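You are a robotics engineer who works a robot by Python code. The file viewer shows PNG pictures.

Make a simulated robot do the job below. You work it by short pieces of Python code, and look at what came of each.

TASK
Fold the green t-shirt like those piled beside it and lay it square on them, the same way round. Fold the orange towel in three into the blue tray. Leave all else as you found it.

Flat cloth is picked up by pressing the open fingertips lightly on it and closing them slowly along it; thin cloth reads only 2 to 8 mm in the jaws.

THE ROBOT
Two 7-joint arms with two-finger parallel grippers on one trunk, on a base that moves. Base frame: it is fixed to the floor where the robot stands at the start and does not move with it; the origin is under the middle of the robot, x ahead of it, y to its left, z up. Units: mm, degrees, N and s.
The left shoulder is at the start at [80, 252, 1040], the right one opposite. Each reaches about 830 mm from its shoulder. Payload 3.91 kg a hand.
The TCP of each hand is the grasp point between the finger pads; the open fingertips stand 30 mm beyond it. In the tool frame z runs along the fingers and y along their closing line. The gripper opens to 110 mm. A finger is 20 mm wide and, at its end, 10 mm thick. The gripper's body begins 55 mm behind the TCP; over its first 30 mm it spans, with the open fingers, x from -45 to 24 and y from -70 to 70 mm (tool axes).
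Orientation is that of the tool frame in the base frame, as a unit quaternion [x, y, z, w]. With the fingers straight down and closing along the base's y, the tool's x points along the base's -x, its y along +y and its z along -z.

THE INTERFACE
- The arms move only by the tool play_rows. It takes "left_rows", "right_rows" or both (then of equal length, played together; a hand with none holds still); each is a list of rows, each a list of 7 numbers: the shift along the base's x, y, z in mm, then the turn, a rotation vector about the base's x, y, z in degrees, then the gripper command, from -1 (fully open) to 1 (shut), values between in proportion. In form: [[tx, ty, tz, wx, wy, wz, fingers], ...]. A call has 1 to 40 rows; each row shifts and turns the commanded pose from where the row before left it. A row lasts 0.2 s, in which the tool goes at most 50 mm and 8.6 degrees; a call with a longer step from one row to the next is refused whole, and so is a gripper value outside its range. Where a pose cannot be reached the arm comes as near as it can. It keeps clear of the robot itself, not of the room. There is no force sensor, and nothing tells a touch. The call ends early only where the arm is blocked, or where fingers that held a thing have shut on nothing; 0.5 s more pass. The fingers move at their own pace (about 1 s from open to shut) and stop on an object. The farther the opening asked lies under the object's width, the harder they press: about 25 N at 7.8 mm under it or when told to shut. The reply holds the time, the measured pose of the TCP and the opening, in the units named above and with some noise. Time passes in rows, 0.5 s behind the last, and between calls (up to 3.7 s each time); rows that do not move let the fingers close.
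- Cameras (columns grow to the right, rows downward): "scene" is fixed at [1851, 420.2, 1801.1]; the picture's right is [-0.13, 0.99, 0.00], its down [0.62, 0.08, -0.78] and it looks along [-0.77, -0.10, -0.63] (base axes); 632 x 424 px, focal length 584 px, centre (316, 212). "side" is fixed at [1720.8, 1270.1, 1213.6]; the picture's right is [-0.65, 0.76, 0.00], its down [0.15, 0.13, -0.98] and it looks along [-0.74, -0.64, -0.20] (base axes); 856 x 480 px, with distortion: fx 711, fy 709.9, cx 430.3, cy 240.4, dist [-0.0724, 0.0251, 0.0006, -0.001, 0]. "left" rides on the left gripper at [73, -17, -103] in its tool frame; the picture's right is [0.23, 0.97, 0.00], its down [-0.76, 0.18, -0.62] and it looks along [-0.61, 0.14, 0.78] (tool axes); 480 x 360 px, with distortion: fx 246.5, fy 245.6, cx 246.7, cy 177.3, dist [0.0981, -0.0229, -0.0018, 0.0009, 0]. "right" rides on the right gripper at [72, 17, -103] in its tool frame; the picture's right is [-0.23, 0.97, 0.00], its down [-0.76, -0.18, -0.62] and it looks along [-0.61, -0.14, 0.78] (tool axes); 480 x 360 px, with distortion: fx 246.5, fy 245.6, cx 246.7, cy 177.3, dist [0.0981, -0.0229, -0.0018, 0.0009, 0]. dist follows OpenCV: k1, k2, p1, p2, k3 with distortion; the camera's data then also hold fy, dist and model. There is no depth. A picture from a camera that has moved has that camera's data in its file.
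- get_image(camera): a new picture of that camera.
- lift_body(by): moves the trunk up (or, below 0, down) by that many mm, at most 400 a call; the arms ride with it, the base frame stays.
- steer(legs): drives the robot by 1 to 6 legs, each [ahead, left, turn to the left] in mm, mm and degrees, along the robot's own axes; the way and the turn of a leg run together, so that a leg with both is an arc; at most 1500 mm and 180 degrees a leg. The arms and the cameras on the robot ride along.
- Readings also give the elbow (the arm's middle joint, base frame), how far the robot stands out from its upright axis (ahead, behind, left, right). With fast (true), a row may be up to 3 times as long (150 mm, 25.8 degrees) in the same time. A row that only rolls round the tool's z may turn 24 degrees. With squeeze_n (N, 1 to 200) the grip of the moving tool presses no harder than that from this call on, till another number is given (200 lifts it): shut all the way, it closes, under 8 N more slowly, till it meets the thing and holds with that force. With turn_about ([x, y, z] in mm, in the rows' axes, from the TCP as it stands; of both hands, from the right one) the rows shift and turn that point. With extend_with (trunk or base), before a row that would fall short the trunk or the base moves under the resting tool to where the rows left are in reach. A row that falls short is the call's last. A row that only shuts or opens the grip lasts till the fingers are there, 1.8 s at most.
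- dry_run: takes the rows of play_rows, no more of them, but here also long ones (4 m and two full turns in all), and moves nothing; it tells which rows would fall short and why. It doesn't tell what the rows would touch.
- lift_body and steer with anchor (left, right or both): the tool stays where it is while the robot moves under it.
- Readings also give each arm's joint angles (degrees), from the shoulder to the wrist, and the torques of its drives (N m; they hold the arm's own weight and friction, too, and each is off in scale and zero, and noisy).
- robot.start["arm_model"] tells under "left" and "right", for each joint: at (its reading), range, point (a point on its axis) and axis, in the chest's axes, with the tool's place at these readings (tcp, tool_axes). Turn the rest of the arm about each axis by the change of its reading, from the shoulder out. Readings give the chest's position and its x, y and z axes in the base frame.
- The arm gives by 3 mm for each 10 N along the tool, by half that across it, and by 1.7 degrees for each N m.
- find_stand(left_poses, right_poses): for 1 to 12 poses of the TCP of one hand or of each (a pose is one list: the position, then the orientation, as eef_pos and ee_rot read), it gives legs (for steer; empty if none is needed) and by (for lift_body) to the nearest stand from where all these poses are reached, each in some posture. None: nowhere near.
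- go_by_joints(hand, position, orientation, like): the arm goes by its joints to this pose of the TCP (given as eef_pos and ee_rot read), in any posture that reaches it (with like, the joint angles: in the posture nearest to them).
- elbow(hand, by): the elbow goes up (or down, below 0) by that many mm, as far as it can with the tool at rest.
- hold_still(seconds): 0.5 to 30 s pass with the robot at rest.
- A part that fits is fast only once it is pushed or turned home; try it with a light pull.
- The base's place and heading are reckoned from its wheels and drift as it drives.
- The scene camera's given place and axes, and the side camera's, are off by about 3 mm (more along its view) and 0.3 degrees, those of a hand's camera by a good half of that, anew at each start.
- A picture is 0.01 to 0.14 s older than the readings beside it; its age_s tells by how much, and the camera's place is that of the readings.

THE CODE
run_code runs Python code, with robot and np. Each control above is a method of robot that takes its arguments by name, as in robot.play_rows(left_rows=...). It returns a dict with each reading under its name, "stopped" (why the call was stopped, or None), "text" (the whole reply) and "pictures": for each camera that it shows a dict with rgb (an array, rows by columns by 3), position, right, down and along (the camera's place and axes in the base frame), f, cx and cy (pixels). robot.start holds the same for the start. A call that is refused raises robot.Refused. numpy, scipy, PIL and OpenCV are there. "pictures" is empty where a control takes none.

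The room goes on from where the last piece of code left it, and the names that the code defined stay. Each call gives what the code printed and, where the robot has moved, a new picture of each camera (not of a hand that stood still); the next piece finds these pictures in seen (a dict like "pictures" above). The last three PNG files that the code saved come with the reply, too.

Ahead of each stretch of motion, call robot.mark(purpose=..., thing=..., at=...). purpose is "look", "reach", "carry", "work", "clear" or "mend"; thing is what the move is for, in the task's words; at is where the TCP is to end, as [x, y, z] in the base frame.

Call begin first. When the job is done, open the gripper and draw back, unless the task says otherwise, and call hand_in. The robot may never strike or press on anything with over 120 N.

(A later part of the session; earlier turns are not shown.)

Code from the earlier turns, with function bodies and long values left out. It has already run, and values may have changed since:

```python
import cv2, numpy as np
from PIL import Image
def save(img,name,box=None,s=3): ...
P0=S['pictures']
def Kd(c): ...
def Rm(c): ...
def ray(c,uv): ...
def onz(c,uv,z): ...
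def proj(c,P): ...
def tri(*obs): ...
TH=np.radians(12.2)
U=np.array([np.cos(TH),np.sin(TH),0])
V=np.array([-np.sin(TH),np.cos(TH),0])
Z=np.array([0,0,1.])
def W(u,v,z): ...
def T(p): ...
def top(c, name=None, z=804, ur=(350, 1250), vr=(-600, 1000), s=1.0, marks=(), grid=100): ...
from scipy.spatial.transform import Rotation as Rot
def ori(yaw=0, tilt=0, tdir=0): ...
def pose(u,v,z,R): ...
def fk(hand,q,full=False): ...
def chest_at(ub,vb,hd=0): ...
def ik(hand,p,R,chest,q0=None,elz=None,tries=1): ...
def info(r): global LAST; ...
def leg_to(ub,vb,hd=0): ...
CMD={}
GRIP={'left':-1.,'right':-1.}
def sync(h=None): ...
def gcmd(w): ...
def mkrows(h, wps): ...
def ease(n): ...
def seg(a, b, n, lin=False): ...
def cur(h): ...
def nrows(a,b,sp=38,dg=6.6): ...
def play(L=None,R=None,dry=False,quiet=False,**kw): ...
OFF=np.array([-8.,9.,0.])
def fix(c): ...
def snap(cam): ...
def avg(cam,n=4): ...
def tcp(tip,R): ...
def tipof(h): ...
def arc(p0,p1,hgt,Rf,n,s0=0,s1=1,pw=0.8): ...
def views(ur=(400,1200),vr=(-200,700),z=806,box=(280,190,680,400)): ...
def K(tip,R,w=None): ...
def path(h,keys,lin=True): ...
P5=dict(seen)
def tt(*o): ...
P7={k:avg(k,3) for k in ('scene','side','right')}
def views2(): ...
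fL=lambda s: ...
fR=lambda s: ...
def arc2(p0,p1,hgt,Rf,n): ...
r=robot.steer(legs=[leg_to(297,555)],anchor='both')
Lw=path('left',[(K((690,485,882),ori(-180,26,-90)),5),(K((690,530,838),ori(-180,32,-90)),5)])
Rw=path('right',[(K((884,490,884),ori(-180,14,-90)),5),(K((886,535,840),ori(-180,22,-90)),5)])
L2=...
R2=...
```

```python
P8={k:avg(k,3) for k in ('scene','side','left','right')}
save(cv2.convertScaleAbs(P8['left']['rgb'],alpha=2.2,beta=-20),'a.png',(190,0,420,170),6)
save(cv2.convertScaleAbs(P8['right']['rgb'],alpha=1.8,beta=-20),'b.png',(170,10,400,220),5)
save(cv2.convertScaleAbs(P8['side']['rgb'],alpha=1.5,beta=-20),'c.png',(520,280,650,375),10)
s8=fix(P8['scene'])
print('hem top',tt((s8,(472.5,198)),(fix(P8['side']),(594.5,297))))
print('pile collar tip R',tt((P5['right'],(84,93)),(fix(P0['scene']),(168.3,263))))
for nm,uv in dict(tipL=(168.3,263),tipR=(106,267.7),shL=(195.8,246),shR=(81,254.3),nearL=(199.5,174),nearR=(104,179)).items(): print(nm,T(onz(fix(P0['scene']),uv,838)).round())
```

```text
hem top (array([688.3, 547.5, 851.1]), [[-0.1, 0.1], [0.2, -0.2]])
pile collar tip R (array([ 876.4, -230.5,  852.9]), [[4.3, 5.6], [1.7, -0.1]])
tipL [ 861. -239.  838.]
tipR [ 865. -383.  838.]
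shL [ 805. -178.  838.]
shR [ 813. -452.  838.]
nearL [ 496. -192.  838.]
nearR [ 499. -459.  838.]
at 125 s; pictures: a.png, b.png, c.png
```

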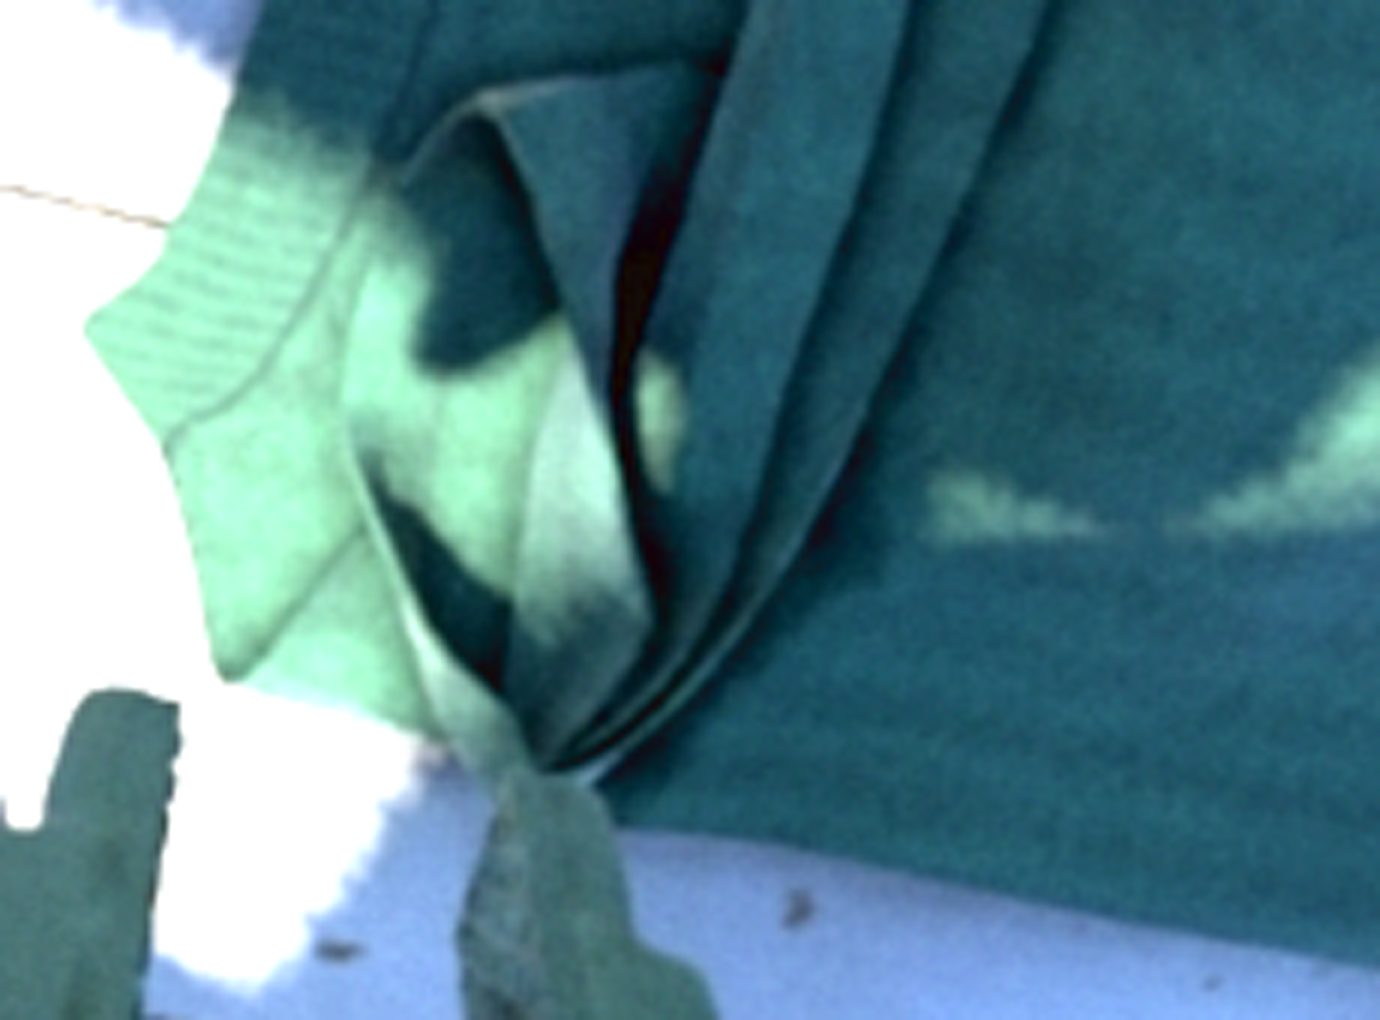

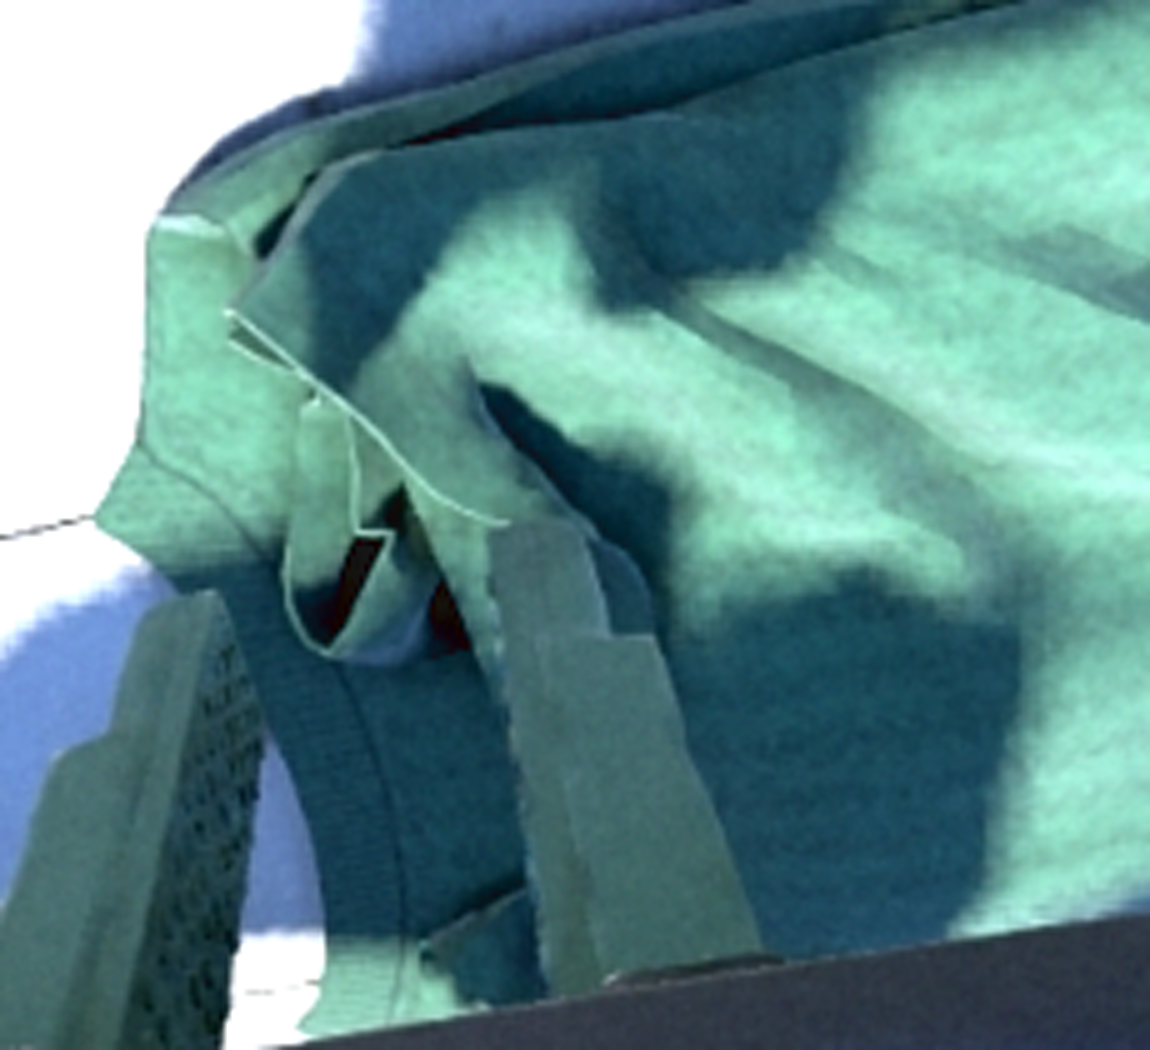

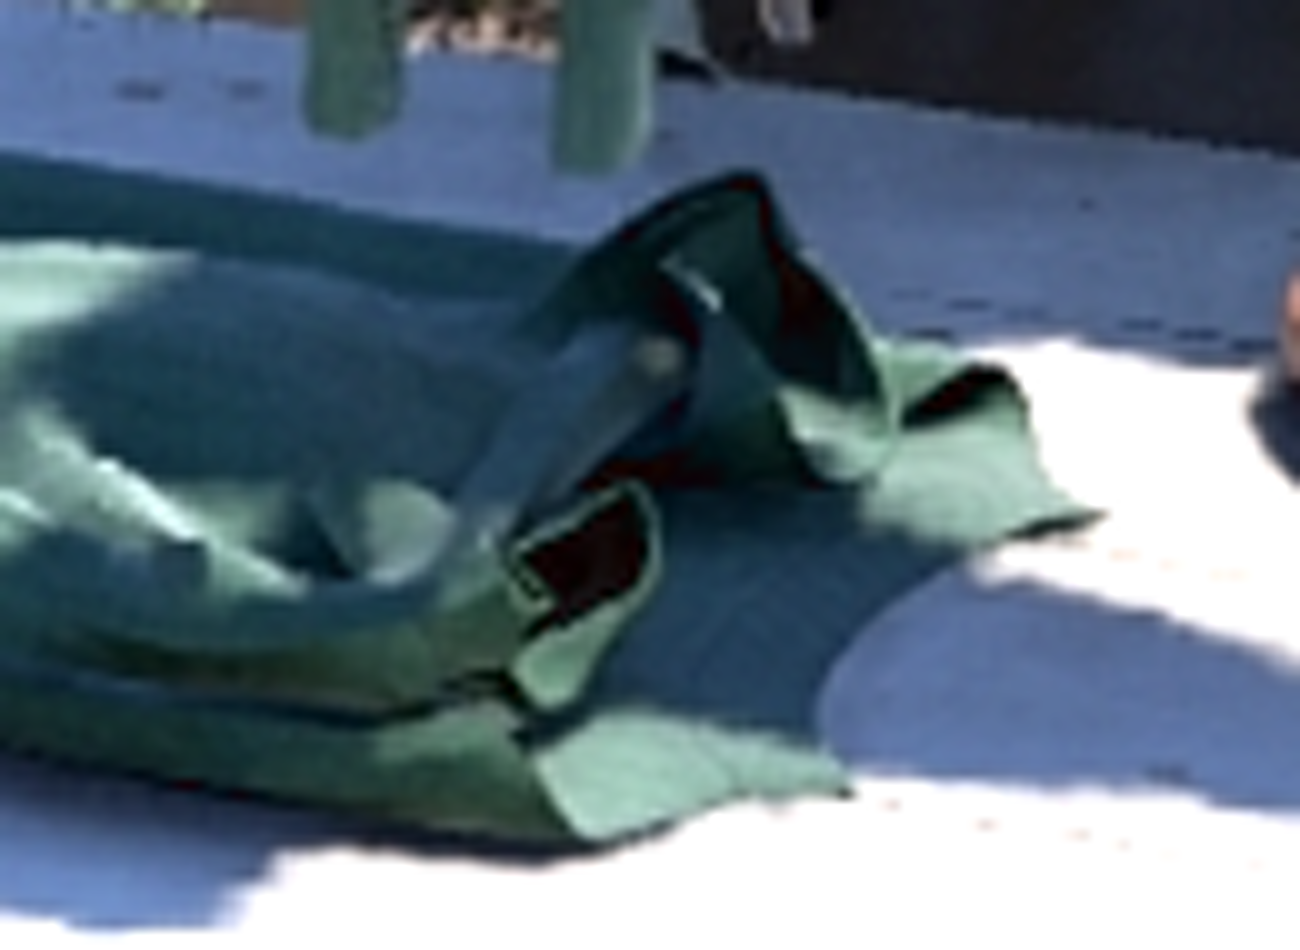

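```python
robot.mark(purpose='reach',thing='green t-shirt',at=W(875,280,890).tolist())
r=robot.steer(legs=[leg_to(292,295)]);info(r);sync()
R10=ori(-180,10,90)
def spline(h,keys,n):
    from scipy.interpolate import CubicSpline
    a=cur(h);ks=[a]+[(k[0],k[1],a[2] if k[2] is None else k[2]) for k in keys]
    t=np.linspace(0,1,len(ks));P=CubicSpline(t,[k[0] for k in ks],bc_type='natural');out=[]
    for s in ease(n):
        i=min(int(s*(len(ks)-1)),len(ks)-2);f=s*(len(ks)-1)-i
        R=Rot.from_rotvec((ks[i+1][1]*ks[i][1].inv()).as_rotvec()*f)*ks[i][1]
        out.append((P(s),R,ks[i][2]*(1-f)+ks[i+1][2]*f))
    return out
Lw=spline('left',[K((725,400,905),ori(-180),34),K((850,390,895),ori(-180,5,90),44),K((872,280,875),R10,50)],14)
Rw=spline('right',[K((850,195,905),ori(-180),34),K((710,185,895),ori(-180,5,90),44),K((688,280,875),R10,50)],14)
if play(Lw,Rw,dry=True):
    play(Lw,Rw)
    for h,n,ur in (('left','a.png',(720,1020)),('right','b.png',(560,860))):
        Image.fromarray(cv2.convertScaleAbs(top(avg(h,2),None,z=815,ur=ur,vr=(130,430),s=3,grid=25),alpha=1.3)).save(n)
```

```text
stopped: None | base u,v,hd [296.1 289.6] 0.4 | chest [ 358.  295. 1056.] t 127.8
  left [699.8 325.5 934.9] w 30.2 q [130, 19, -83, 113, 100, -96, -86] elb [693.0, 631.0, 1089.0] tq [15.5, 1.21, 7.76, -1.01, -0.33, 0.17, 0.1]
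  right [886.1 307.  934.7] w 30.0 q [144, 0, -113, 62, -61, 82, 55] elb [691.0, 69.0, 1154.0] tq [21.48, 1.58, 5.86, -3.12, -0.06, 0.07, 0.15]
dry: every row is in reach {'left_rows': (np.float64(37.3), np.float64(1.3), 14), 'right_rows': (np.float64(42.0), np.float64(1.3), 14)}
stopped: None | base u,v,hd [296.  289.3] 0.4 | chest [ 358.  294. 1057.] t 131.2
  left [872.8 273.6 904.2] w 50.1 q [128, -4, -89, 59, 89, -102, -119] elb [702.0, 498.0, 1074.0] tq [19.53, 2.17, 6.44, -0.04, -0.4, 0.08, 0.18]
  right [688.2 273.5 904.6] w 49.0 q [147, 23, -106, 120, -74, 64, 92] elb [671.0, -58.0, 1168.0] tq [16.05, -0.55, 7.08, -1.79, -0.11, -0.29, 0.25]
  err left [ 0.8 -1.2 -0.3] 0.2 w 50.1
  err right [ 0.2 -1.3  0.1] 0.1 w 49.0
at 131 s; pictures: scene, right, left, side, a.png, b.png
```

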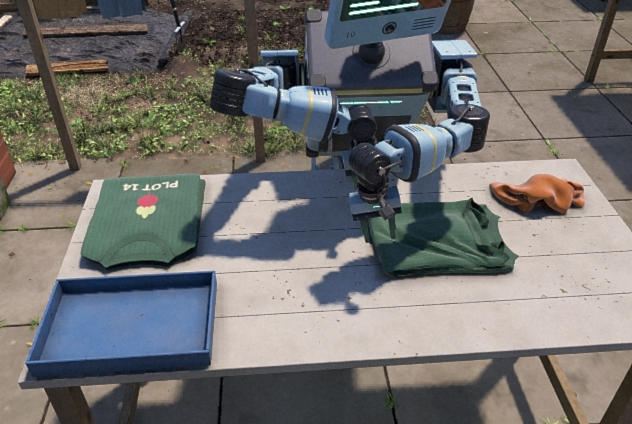

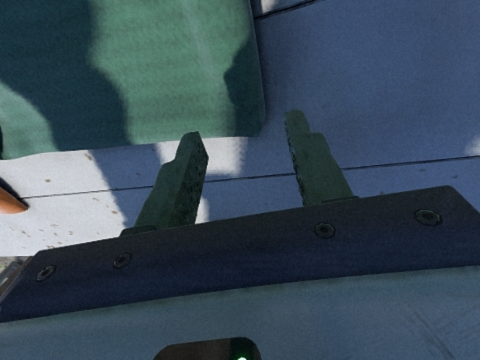

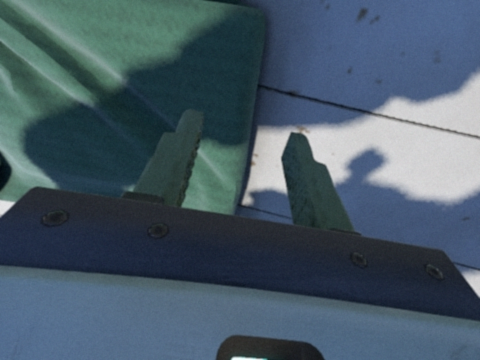

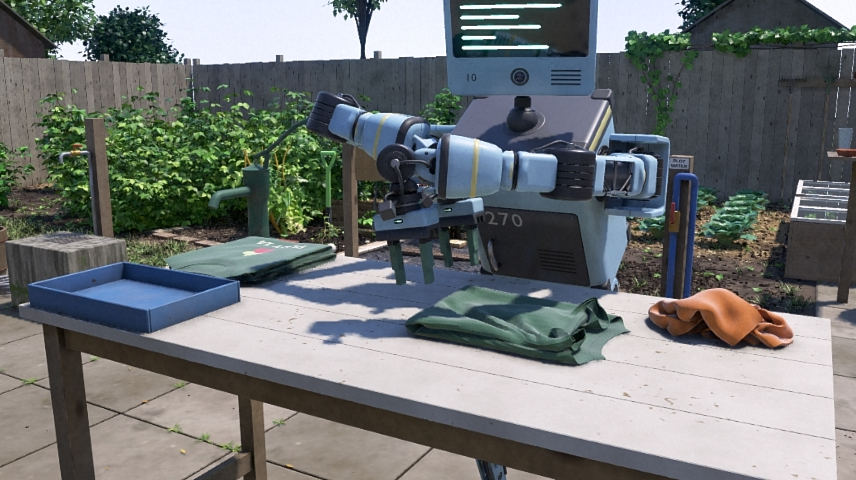

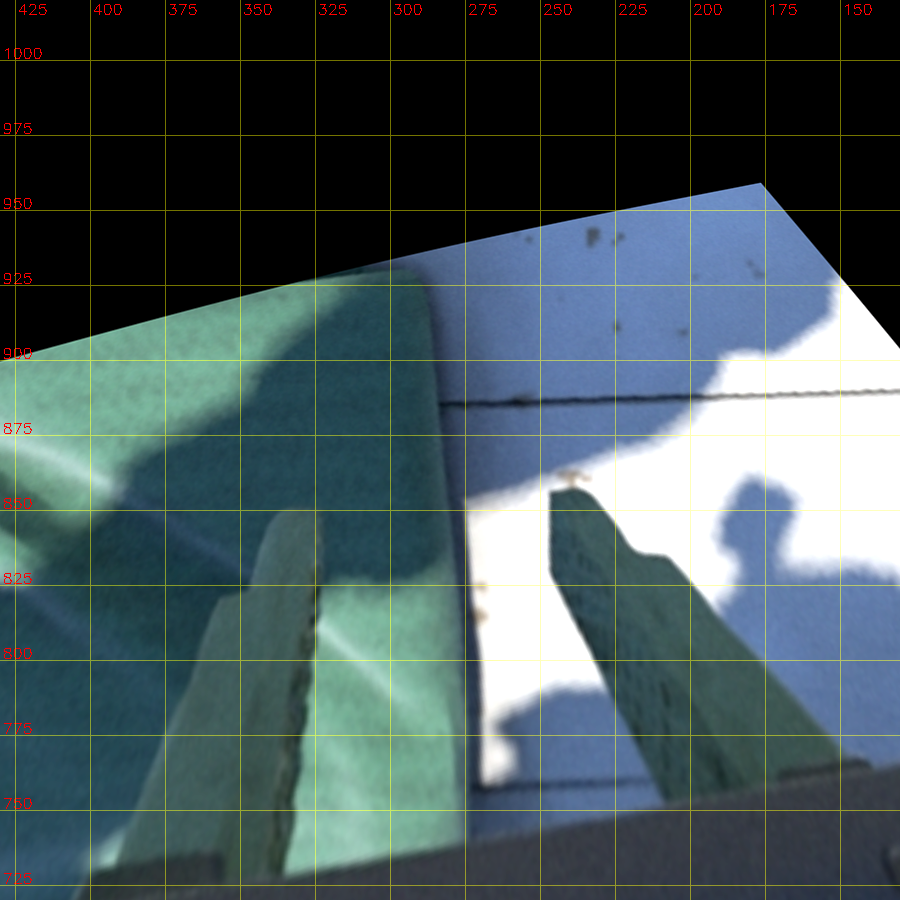

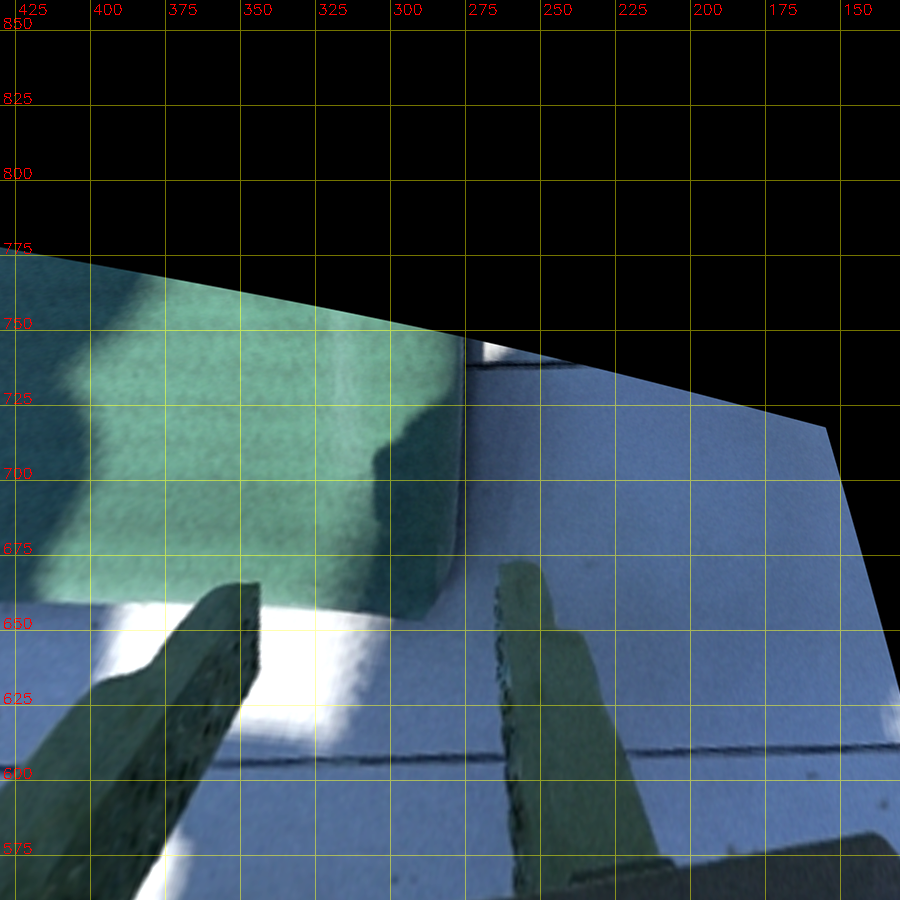

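```python
TH0=np.radians(12.2);U0=U.copy();V0=V.copy();O=np.zeros(3)
def W(u,v,z): return O+u*U+v*V+z*Z
def Tv(p): p=np.array(p,float); return np.array([p@U,p@V,p[2]])
def T(p): return Tv(np.array(p,float)-O)
def tcp(tip,R): return np.array(tip,float)-30*Tv(R.apply([0,0,1]))
def tipof(h): return T(CMD[h][0])+30*Tv(CMD[h][1].apply([0,0,1]))
def fix(c):
    c=dict(c);B0=np.array([U0,V0,Z]);B=np.array([U,V,Z])
    c['position']=O+B.T@(B0@np.array(c['position'])+OFF)
    for k in ('right','down','along'): c[k]=B.T@(B0@np.array(c[k]))
    return c
def top(c,name=None,z=804,ur=(350,1250),vr=(-600,1000),s=1.0,marks=(),grid=100):
    us=np.arange(ur[1],ur[0],-1/s); vs=np.arange(vr[1],vr[0],-1/s)
    vv,uu=np.meshgrid(vs,us)
    P=O+uu.reshape(-1,1)*U+vv.reshape(-1,1)*V+z*Z
    m=proj(c,P).reshape(len(us),len(vs),2).astype(np.float32)
    im=cv2.remap(c['rgb'],m[...,0],m[...,1],cv2.INTER_CUBIC)
    ov=im.copy()
    if grid:
        for u in range(int(np.ceil(ur[0]/grid))*grid,ur[1],grid):
            y=int((ur[1]-u)*s); cv2.line(ov,(0,y),(im.shape[1],y),(255,255,0),1)
            for q in (im,ov): cv2.putText(q,str(u),(2,y-2),0,0.5,(255,0,0),1)
        for v in range(int(np.ceil(vr[0]/grid))*grid,vr[1],grid):
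            x=int((vr[1]-v)*s); cv2.line(ov,(x,0),(x,im.shape[0]),(255,255,0),1)
            for q in (im,ov): cv2.putText(q,str(v),(x+2,14),0,0.5,(255,0,0),1)
        im=cv2.addWeighted(im,0.65,ov,0.35,0)
    for mk in marks: cv2.circle(im,(int((vr[1]-mk[1])*s),int((ur[1]-mk[0])*s)),4,(255,0,255),1)
    if name: Image.fromarray(im).save(name)
    return im
def play(L=None,R=None,dry=False,quiet=False,**kw):
    a={};new={}
    for h,w in (('left',L),('right',R)):
        if w is not None:
            rows,c,g=mkrows(h,w);a[h+'_rows']=rows;new[h]=(c,g)
    if dry:
        mx={k:(float(np.linalg.norm(np.array(v)[:,:3],axis=1).max().round(1)),float(np.linalg.norm(np.array(v)[:,3:6],axis=1).max().round(1)),len(v)) for k,v in a.items()}
        r=robot.dry_run(**a);print('dry:',r['text'],mx);return 'every row is in reach' in r['text']
    r=robot.play_rows(**a,**kw)
    if not quiet or r['stopped']: info(r)
    else: globals()['LAST']=r
    for h in new:
        CMD[h],GRIP[h]=new[h]
        e=np.array(r[h+'_eef_pos'])-CMD[h][0]
        print('  err',h,Tv(e).round(1),np.degrees((Rot.from_quat(r[h+'_ee_rot'])*CMD[h][1].inv()).magnitude()).round(1),'w',r[h+'_gripper_width'])
    if r['stopped']: print(r['text']); sync()
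    return r
def speck(im):
    f=im.astype(np.float32)+4;g=np.log(f[...,2]+f[...,1])
    bh=cv2.morphologyEx(cv2.GaussianBlur(g,(0,0),1.0),cv2.MORPH_BLACKHAT,cv2.getStructuringElement(cv2.MORPH_ELLIPSE,(17,17)))
    fb=cv2.blur(f,(11,11));r_,g_,b_=fb[...,0],fb[...,1],fb[...,2]
    ok=((b_>0.97*g_)&(r_<1.2*b_)&(b_>75)).astype(np.uint8)
    ok=cv2.erode(cv2.morphologyEx(ok,cv2.MORPH_CLOSE,np.ones((13,13),np.uint8)),np.ones((19,19),np.uint8))
    return np.minimum(bh,0.25),ok.astype(np.float32)
UR,VR=(460,1140),(-130,930)
acc=0;wt=0
for c in (avg('scene',6),P8['scene'],P7['scene'],P0['scene']):
    im=top(fix(c),None,z=801,ur=UR,vr=VR,s=1,grid=0);b,ok=speck(im);ok*=(cv2.erode(im[...,0],np.ones((15,15),np.uint8))>120);acc=acc+b*ok;wt=wt+ok
REF=acc/np.maximum(wt,1);REFOK=(wt>0).astype(np.float32)
def register(cams,apply=False):
    pts=[];val=[];vis=0
    for c in cams:
        rgb=c['rgb'].copy();rgb[185:]=0;c2=dict(c,rgb=rgb)
        im=top(c2,None,z=800,ur=UR,vr=VR,s=1,grid=0);b,ok=speck(im);b=cv2.GaussianBlur(b,(0,0),1.5);vis=vis+b*ok
        yy,xx=np.nonzero(ok[::2,::2]);yy*=2;xx*=2
        pts.append(np.c_[UR[1]-yy,VR[1]-xx]);val.append(b[yy,xx])
    pts=np.concatenate(pts).astype(float);val=np.concatenate(val);c0=pts.mean(0)
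    from scipy.ndimage import map_coordinates as mc
    def score(du,dv,dt):
        ct,st=np.cos(np.radians(dt)),np.sin(np.radians(dt));q=(pts-c0)@np.array([[ct,st],[-st,ct]])+c0+[du,dv]
        ix=[UR[1]-q[:,0],VR[1]-q[:,1]];m=mc(REFOK,ix,order=0)>0
        if m.sum()<300: return -1
        return np.corrcoef(mc(REF,ix,order=1)[m],val[m])[0,1]
    b1=max((score(du,0,dt),du,dt) for du in range(-30,31,2) for dt in np.arange(-3,3.1,0.5))
    sv=[(score(b1[1]+k,dv,b1[2]),b1[1]+k,dv) for dv in range(-40,41,2) for k in (-1,0,1)];b2=max(sv)
    from scipy.optimize import minimize
    o=minimize(lambda x:-score(*x),[b2[1],b2[2],b1[2]],method='Nelder-Mead',options=dict(initial_simplex=np.array([b2[1],b2[2],b1[2]])+np.array([[0,0,0],[1,0,0],[0,1.5,0],[0,0,.3]]),xatol=.1,fatol=1e-4))
    print('reg',o.x.round(2),'score',round(-o.fun,3),'median over v',np.median([s[0] for s in sv]).round(3),'at',c0.round(),len(pts))
    Image.fromarray(np.clip(np.dstack([REF*1500,vis*1500,REFOK*40]),0,255).astype(np.uint8)).save('c.png')
    if apply: setframe(c0,*o.x)
    return c0,o.x
def setframe(c0,du,dv,dt):
    # a point now read as c0 is truly at c0+(du,dv); directions are truly dt further to the left
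    global U,V,O,TH
    p=W(c0[0],c0[1],0);TH=TH-np.radians(dt)
    U=np.array([np.cos(TH),np.sin(TH),0]);V=np.array([-np.sin(TH),np.cos(TH),0])
    O=p-(c0[0]+du)*U-(c0[1]+dv)*V
cl,cr=avg('left',3),avg('right',3)
register([cl]);register([cr]);rg=register([cl,cr])
```

```text
reg [31. 40.  3.] score -1.0 median over v -1.0 at [874. 207.] 4072
reg [-17.62  37.95   1.42] score 0.786 median over v -1.0 at [641. 314.] 6056
reg [-13.03   7.95   0.4 ] score 0.638 median over v 0.236 at [734. 271.] 10128
at 131 s; pictures: c.png
```

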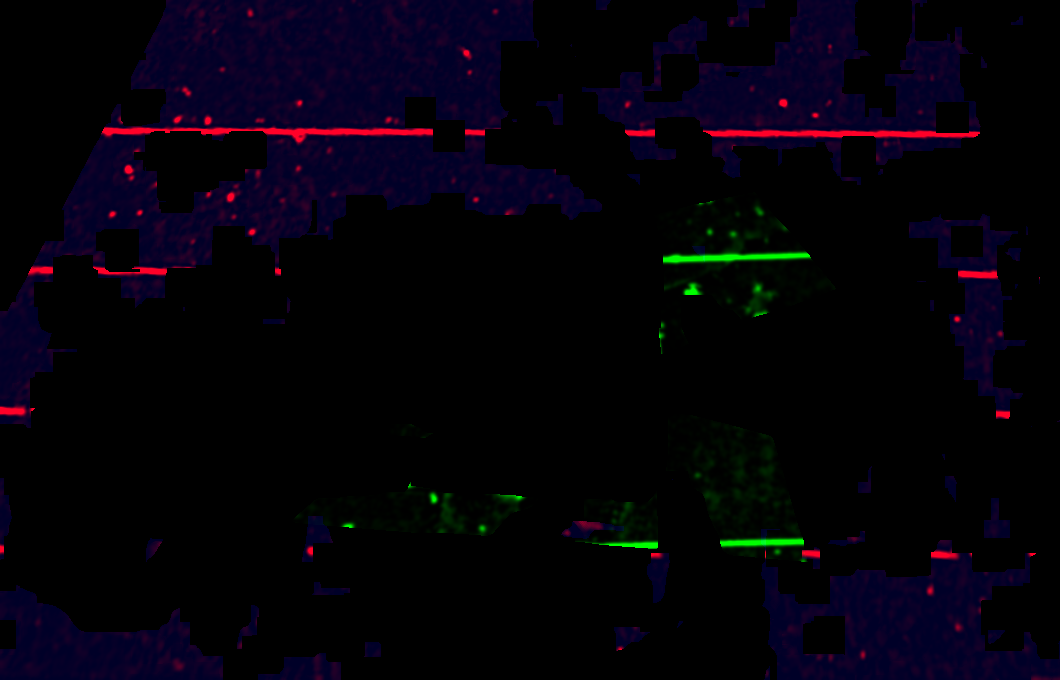

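```python
Lw=path('left',[(K((890,299,835),R10,40),3),(K((890,299,800.5),R10,40),5)]);Rw=path('right',[(K((696,292,838),R10,40),3),(K((696,292,803.5),R10,40),5)])
if play(Lw,Rw,dry=True):
    play(Lw,Rw)
    save(cv2.convertScaleAbs(snap('left')['rgb'],alpha=1.8,beta=-10),'a.png',(150,30,370,220),4)
    save(cv2.convertScaleAbs(snap('right')['rgb'],alpha=1.8,beta=-10),'b.png',(150,30,370,220),4)
```

```text
dry: every row is in reach {'left_rows': (15.9, 0.0, 8), 'right_rows': (13.2, 0.0, 8)}
stopped: None | base u,v,hd [296.1 289.3] 0.4 | chest [ 357.  294. 1058.] t 133.3
  left [890.1 292.8 831.2] w 40.0 q [122, -2, -93, 57, 85, -95, -121] elb [704.0, 506.0, 1037.0] tq [17.71, 0.29, 5.25, -0.33, -0.32, 0.02, 0.14]
  right [695.5 286.3 834.7] w 39.8 q [140, 19, -112, 118, -84, 59, 95] elb [690.0, -37.0, 1129.0] tq [15.57, -0.03, 6.45, -0.63, -0.11, -0.26, 0.16]
  err left [ 0.1 -1.   1.2] 0.3 w 40.0
  err right [-0.5 -0.5  1.7] 0.2 w 39.8
at 133 s; pictures: scene, right, left, side, a.png, b.png
```

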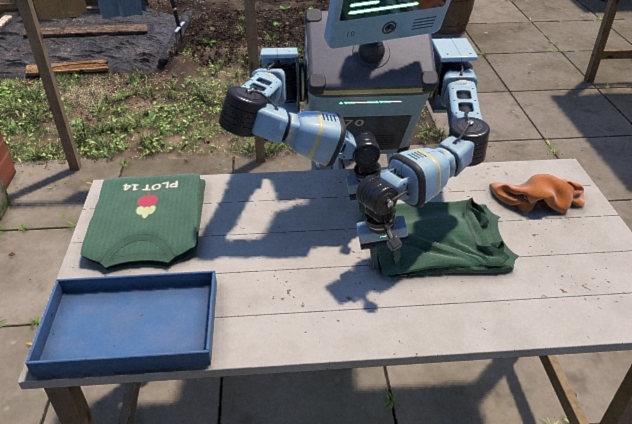

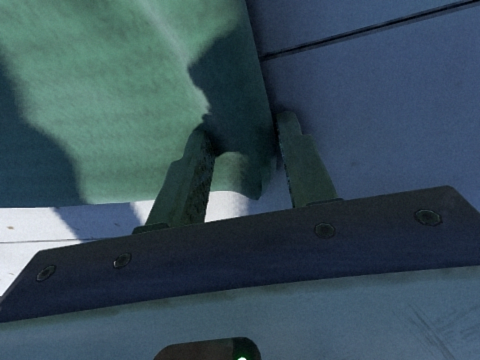

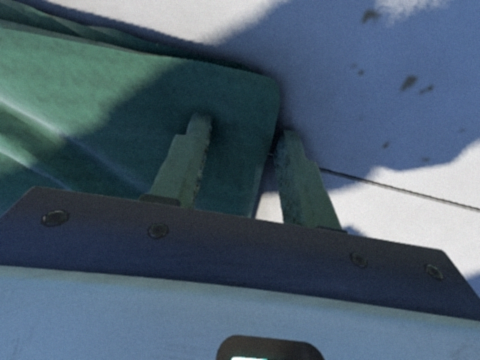

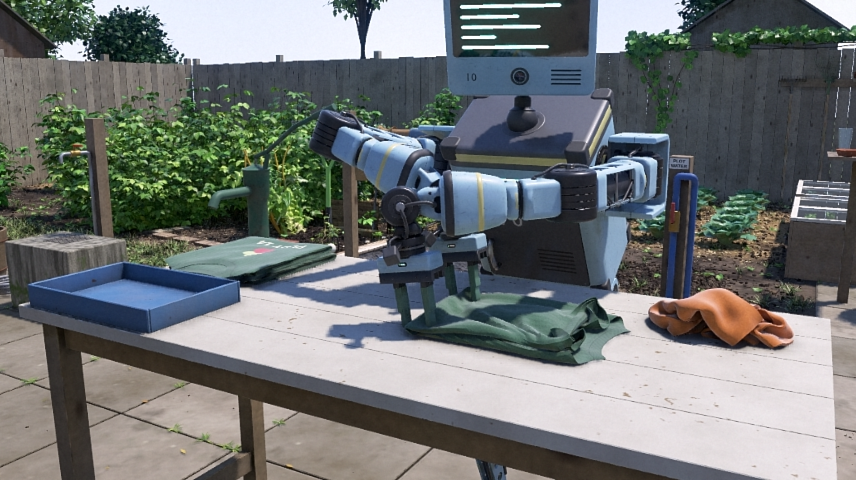

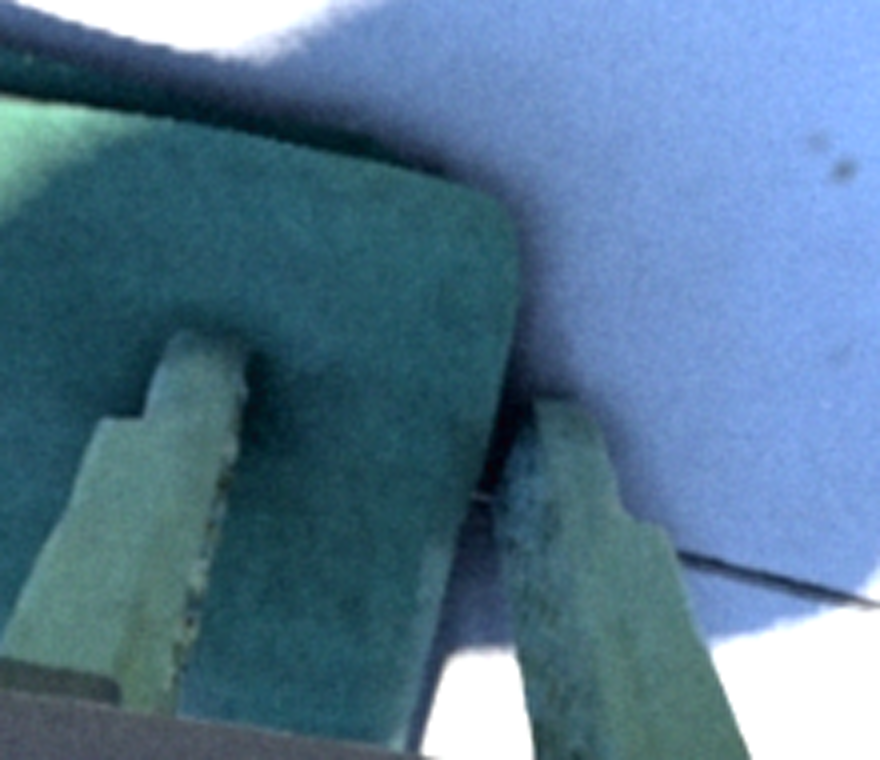

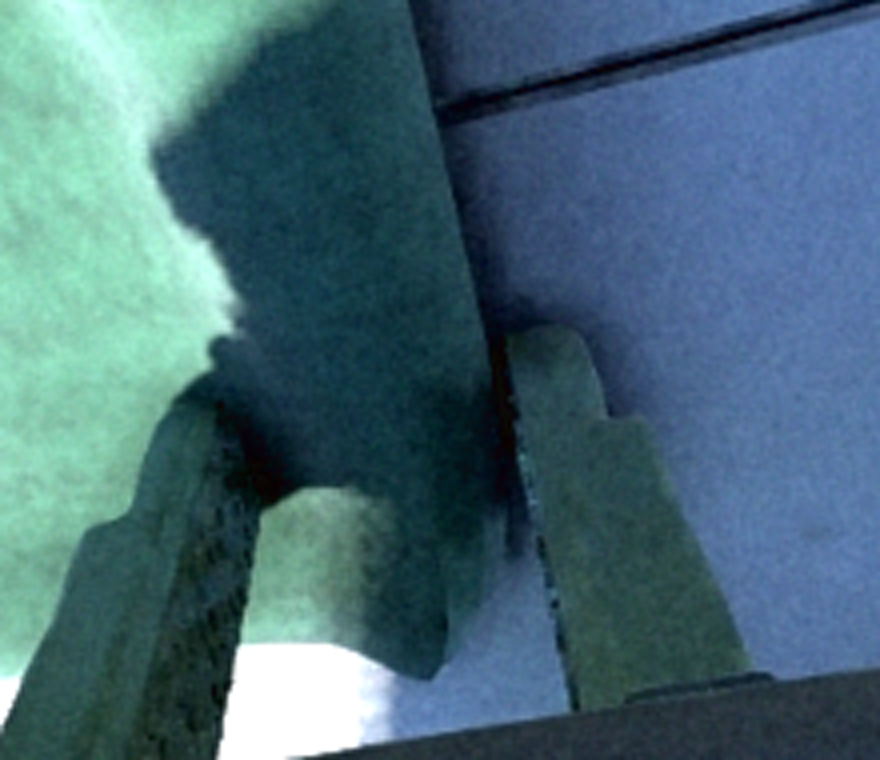

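```python
robot.mark(purpose='carry',thing='green t-shirt',at=W(790,340,1020).tolist())
Lw=path('left',[(K((890,310,800.5),R10,0),7)]);Rw=path('right',[(K((696,303,803.5),R10,0),7)])
r=play(Lw+[Lw[-1]]*2,Rw+[Rw[-1]]*2,quiet=True)
if min(r['left_gripper_width'],r['right_gripper_width'])>6:
    Lw=path('left',[(K((890,318,830),R10),3),(K((890,345,960),ori(-180,0,90)),6)]);Rw=path('right',[(K((696,311,833),R10),3),(K((696,338,963),ori(-180,0,90)),6)])
    if play(Lw,Rw,dry=True): play(Lw,Rw)
save(avg('side',2)['rgb'],'b.png',(350,170,670,390),4.5)
```

```text
err left [-0.3 -2.9  6.3] 0.4 w 9.2
  err right [-0.4 -1.8  4.6] 0.3 w 8.7
dry: every row is in reach {'left_rows': (22.4, 1.7, 9), 'right_rows': (22.4, 1.7, 9)}
stopped: None | base u,v,hd [296.1 289.3] 0.4 | chest [ 358.  294. 1056.] t 137.7
  left [890.5 343.8 989.6] w 9.0 q [134, 10, -83, 65, 96, -102, -124] elb [700.0, 576.0, 1111.0] tq [19.57, 1.28, 6.72, -1.05, -0.39, 0.21, 0.08]
  right [695.8 336.8 993. ] w 7.6 q [155, 7, -98, 101, -60, 81, 89] elb [664.0, 31.0, 1215.0] tq [16.09, 3.06, 6.52, -2.83, -0.03, -0.02, 0.19]
  err left [ 0.5 -1.2 -0.4] 0.2 w 9.0
  err right [-0.2 -1.2  0. ] 0.4 w 7.6
at 138 s; pictures: scene, right, left, side, b.png
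```

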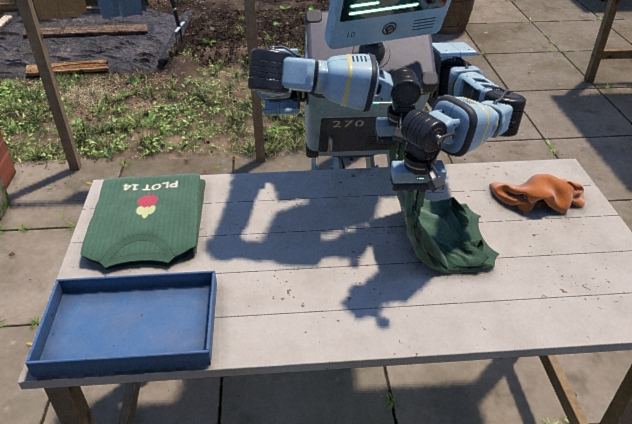

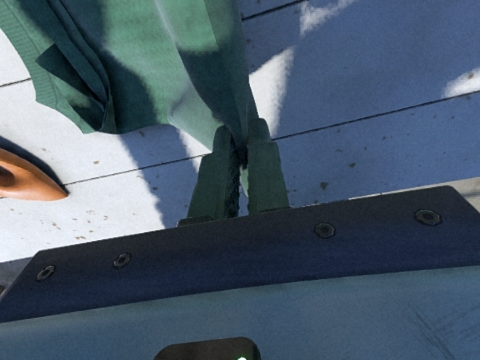

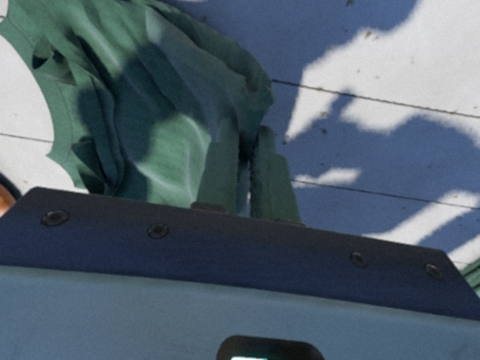

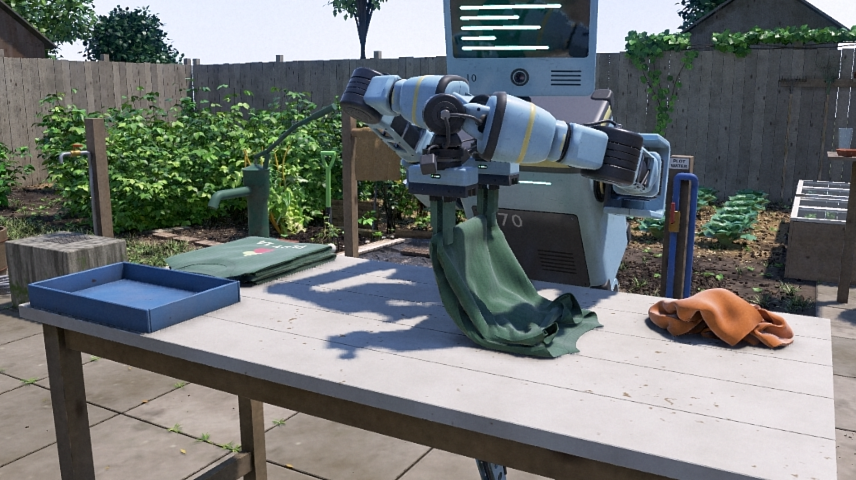

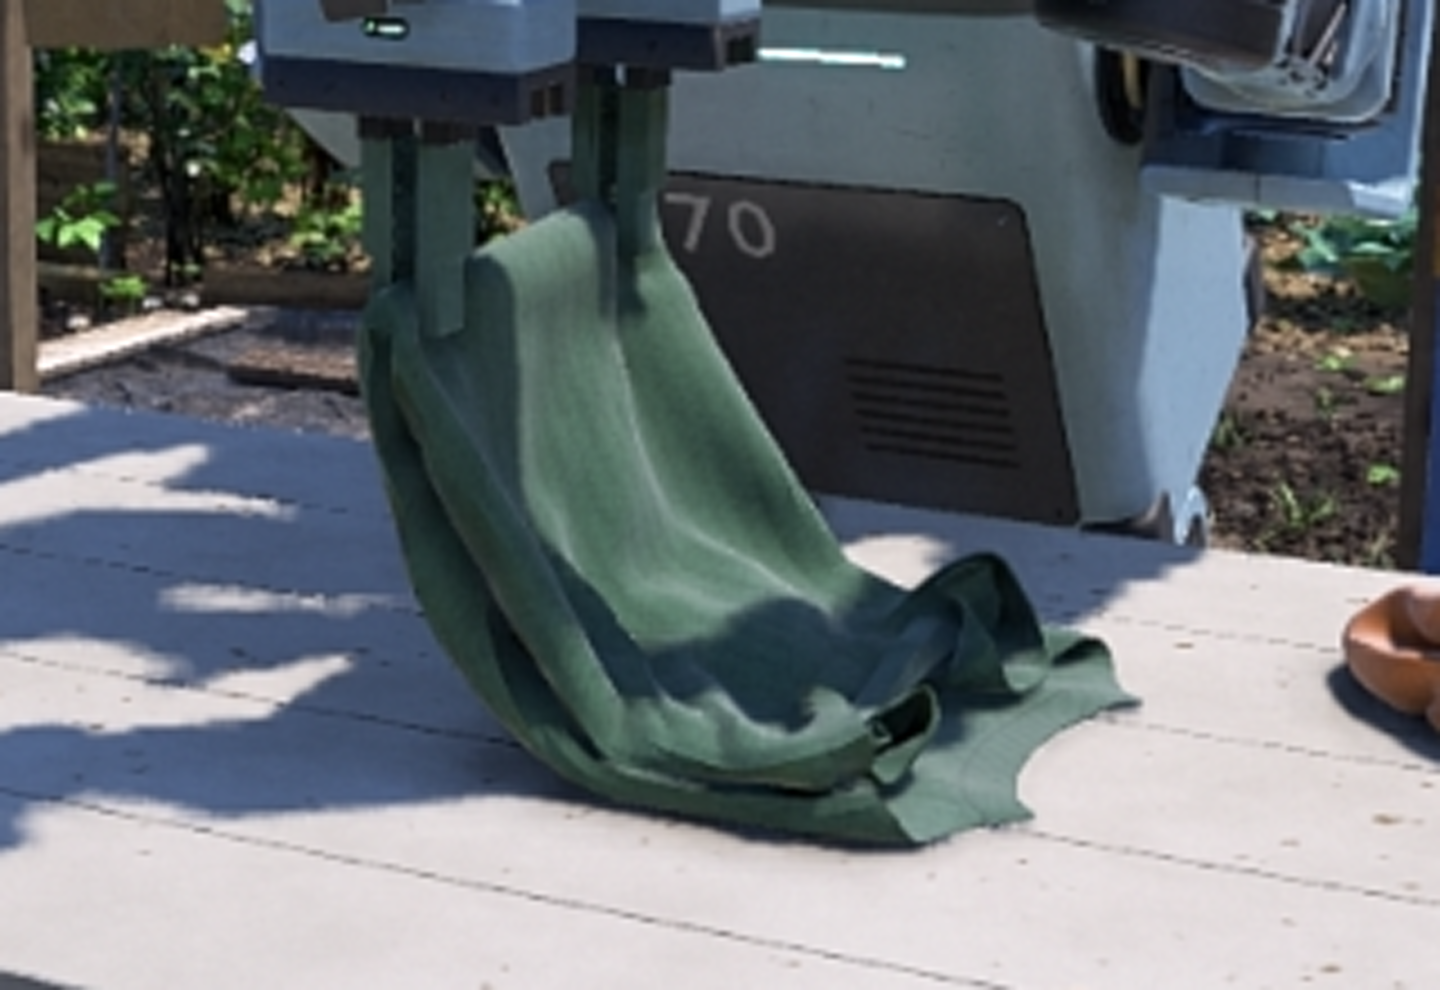

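```python
HW=98.
def pair(c,phi,tilt,dz=3.):
    e=np.array([np.cos(np.radians(phi)),np.sin(np.radians(phi)),0]);R=ori(-180+phi,tilt,-90+phi)
    return K(np.array(c)+HW*e-[0,0,dz/2],R),K(np.array(c)-HW*e+[0,0,dz/2],R)
def pairpath(keys):
    # keys: (c,phi,tilt,n); first has n=0
    L=[];R=[]
    for a,b in zip(keys[:-1],keys[1:]):
        for s in np.linspace(0,1,b[3]+1)[1:]:
            l,r=pair(np.array(a[0])*(1-s)+np.array(b[0])*s,a[1]*(1-s)+b[1]*s,a[2]*(1-s)+b[2]*s);L.append(l);R.append(r)
    return L,R
ks=[((793,341,961.5),2,0,0),((793,330,1060),10,10,5),((805,305,1150),28,28,6),((850,295,1205),62,52,8),((885,292,1218),85,68,6),((890,292,1220),90,70,3)]
Lw,Rw=pairpath(ks)
if play(Lw,Rw,dry=True):
    robot.mark(purpose='carry',thing='green t-shirt',at=W(860,292,1230).tolist())
    play(Lw,Rw)
    save(avg('side',2)['rgb'],'b.png',(280,60,640,380),3.5)
```

```text
dry: right hand would fall short: row 11, 12, 13, 15, 17, 18, 19 (row 11: joint 1, 6 at its end (1 is at the shoulder); short by 18.0 mm and 4.0 degrees; another posture of the arm reaches the last pose; with extend_with the robot looks for a place from which the rows are in reach) {'left_rows': (19.7, 5.2, 28), 'right_rows': (20.2, 5.2, 28)}
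at 138 s; pictures: scene, side
```

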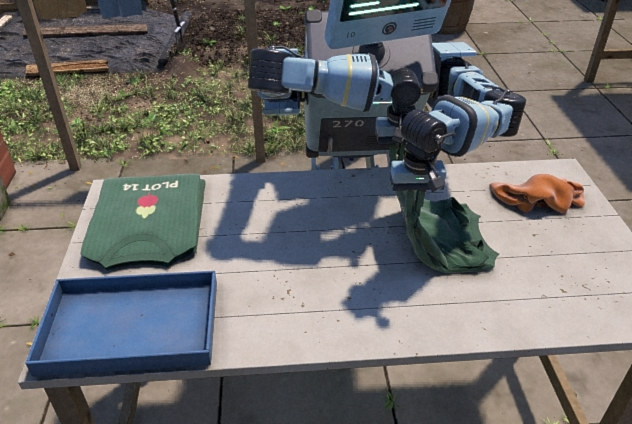

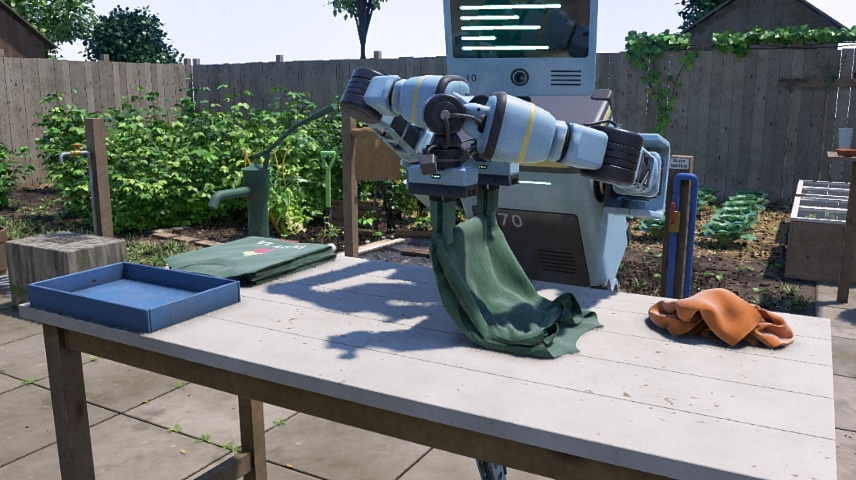

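```python
for ks in ([((793,341,961.5),2,0,0),((795,320,1060),12,0,5),((810,285,1135),38,6,6),((835,270,1185),68,28,7),((875,280,1212),86,58,6),((890,285,1220),90,70,3)],
           [((793,341,961.5),2,0,0),((800,310,1040),18,0,5),((820,265,1110),50,6,6),((845,255,1165),76,30,7),((875,270,1208),88,58,6),((890,280,1220),90,70,3)]):
    Lw,Rw=pairpath(ks)
    if play(Lw,Rw,dry=True):
        robot.mark(purpose='carry',thing='green t-shirt',at=W(860,285,1230).tolist())
        play(Lw,Rw)
        save(avg('side',2)['rgb'],'b.png',(280,60,640,380),3.5)
        break
```

```text
dry: every row is in reach {'left_rows': (19.8, 5.8, 27), 'right_rows': (21.3, 5.8, 27)}
stopped: None | base u,v,hd [296.  289.3] 0.4 | chest [ 358.  294. 1056.] t 144.1
  left [ 861.8  381.7 1228.8] w 8.1 q [153, 27, -79, 107, 54, -91, -15] elb [639.0, 673.0, 1202.0] tq [14.53, 1.16, 6.71, -4.46, -1.42, 0.16, 0.11]
  right [ 862.   185.9 1231.6] w 7.3 q [154, 31, -80, 109, -125, 90, -16] elb [632.0, -104.0, 1203.0] tq [16.0, -0.75, 6.68, -3.05, -1.71, -0.02, 0.27]
  err left [ 0.  -1.3  0. ] 0.4 w 8.1
  err right [ 0.2 -1.1 -0.2] 0.2 w 7.3
at 144 s; pictures: scene, right, left, side, b.png
```

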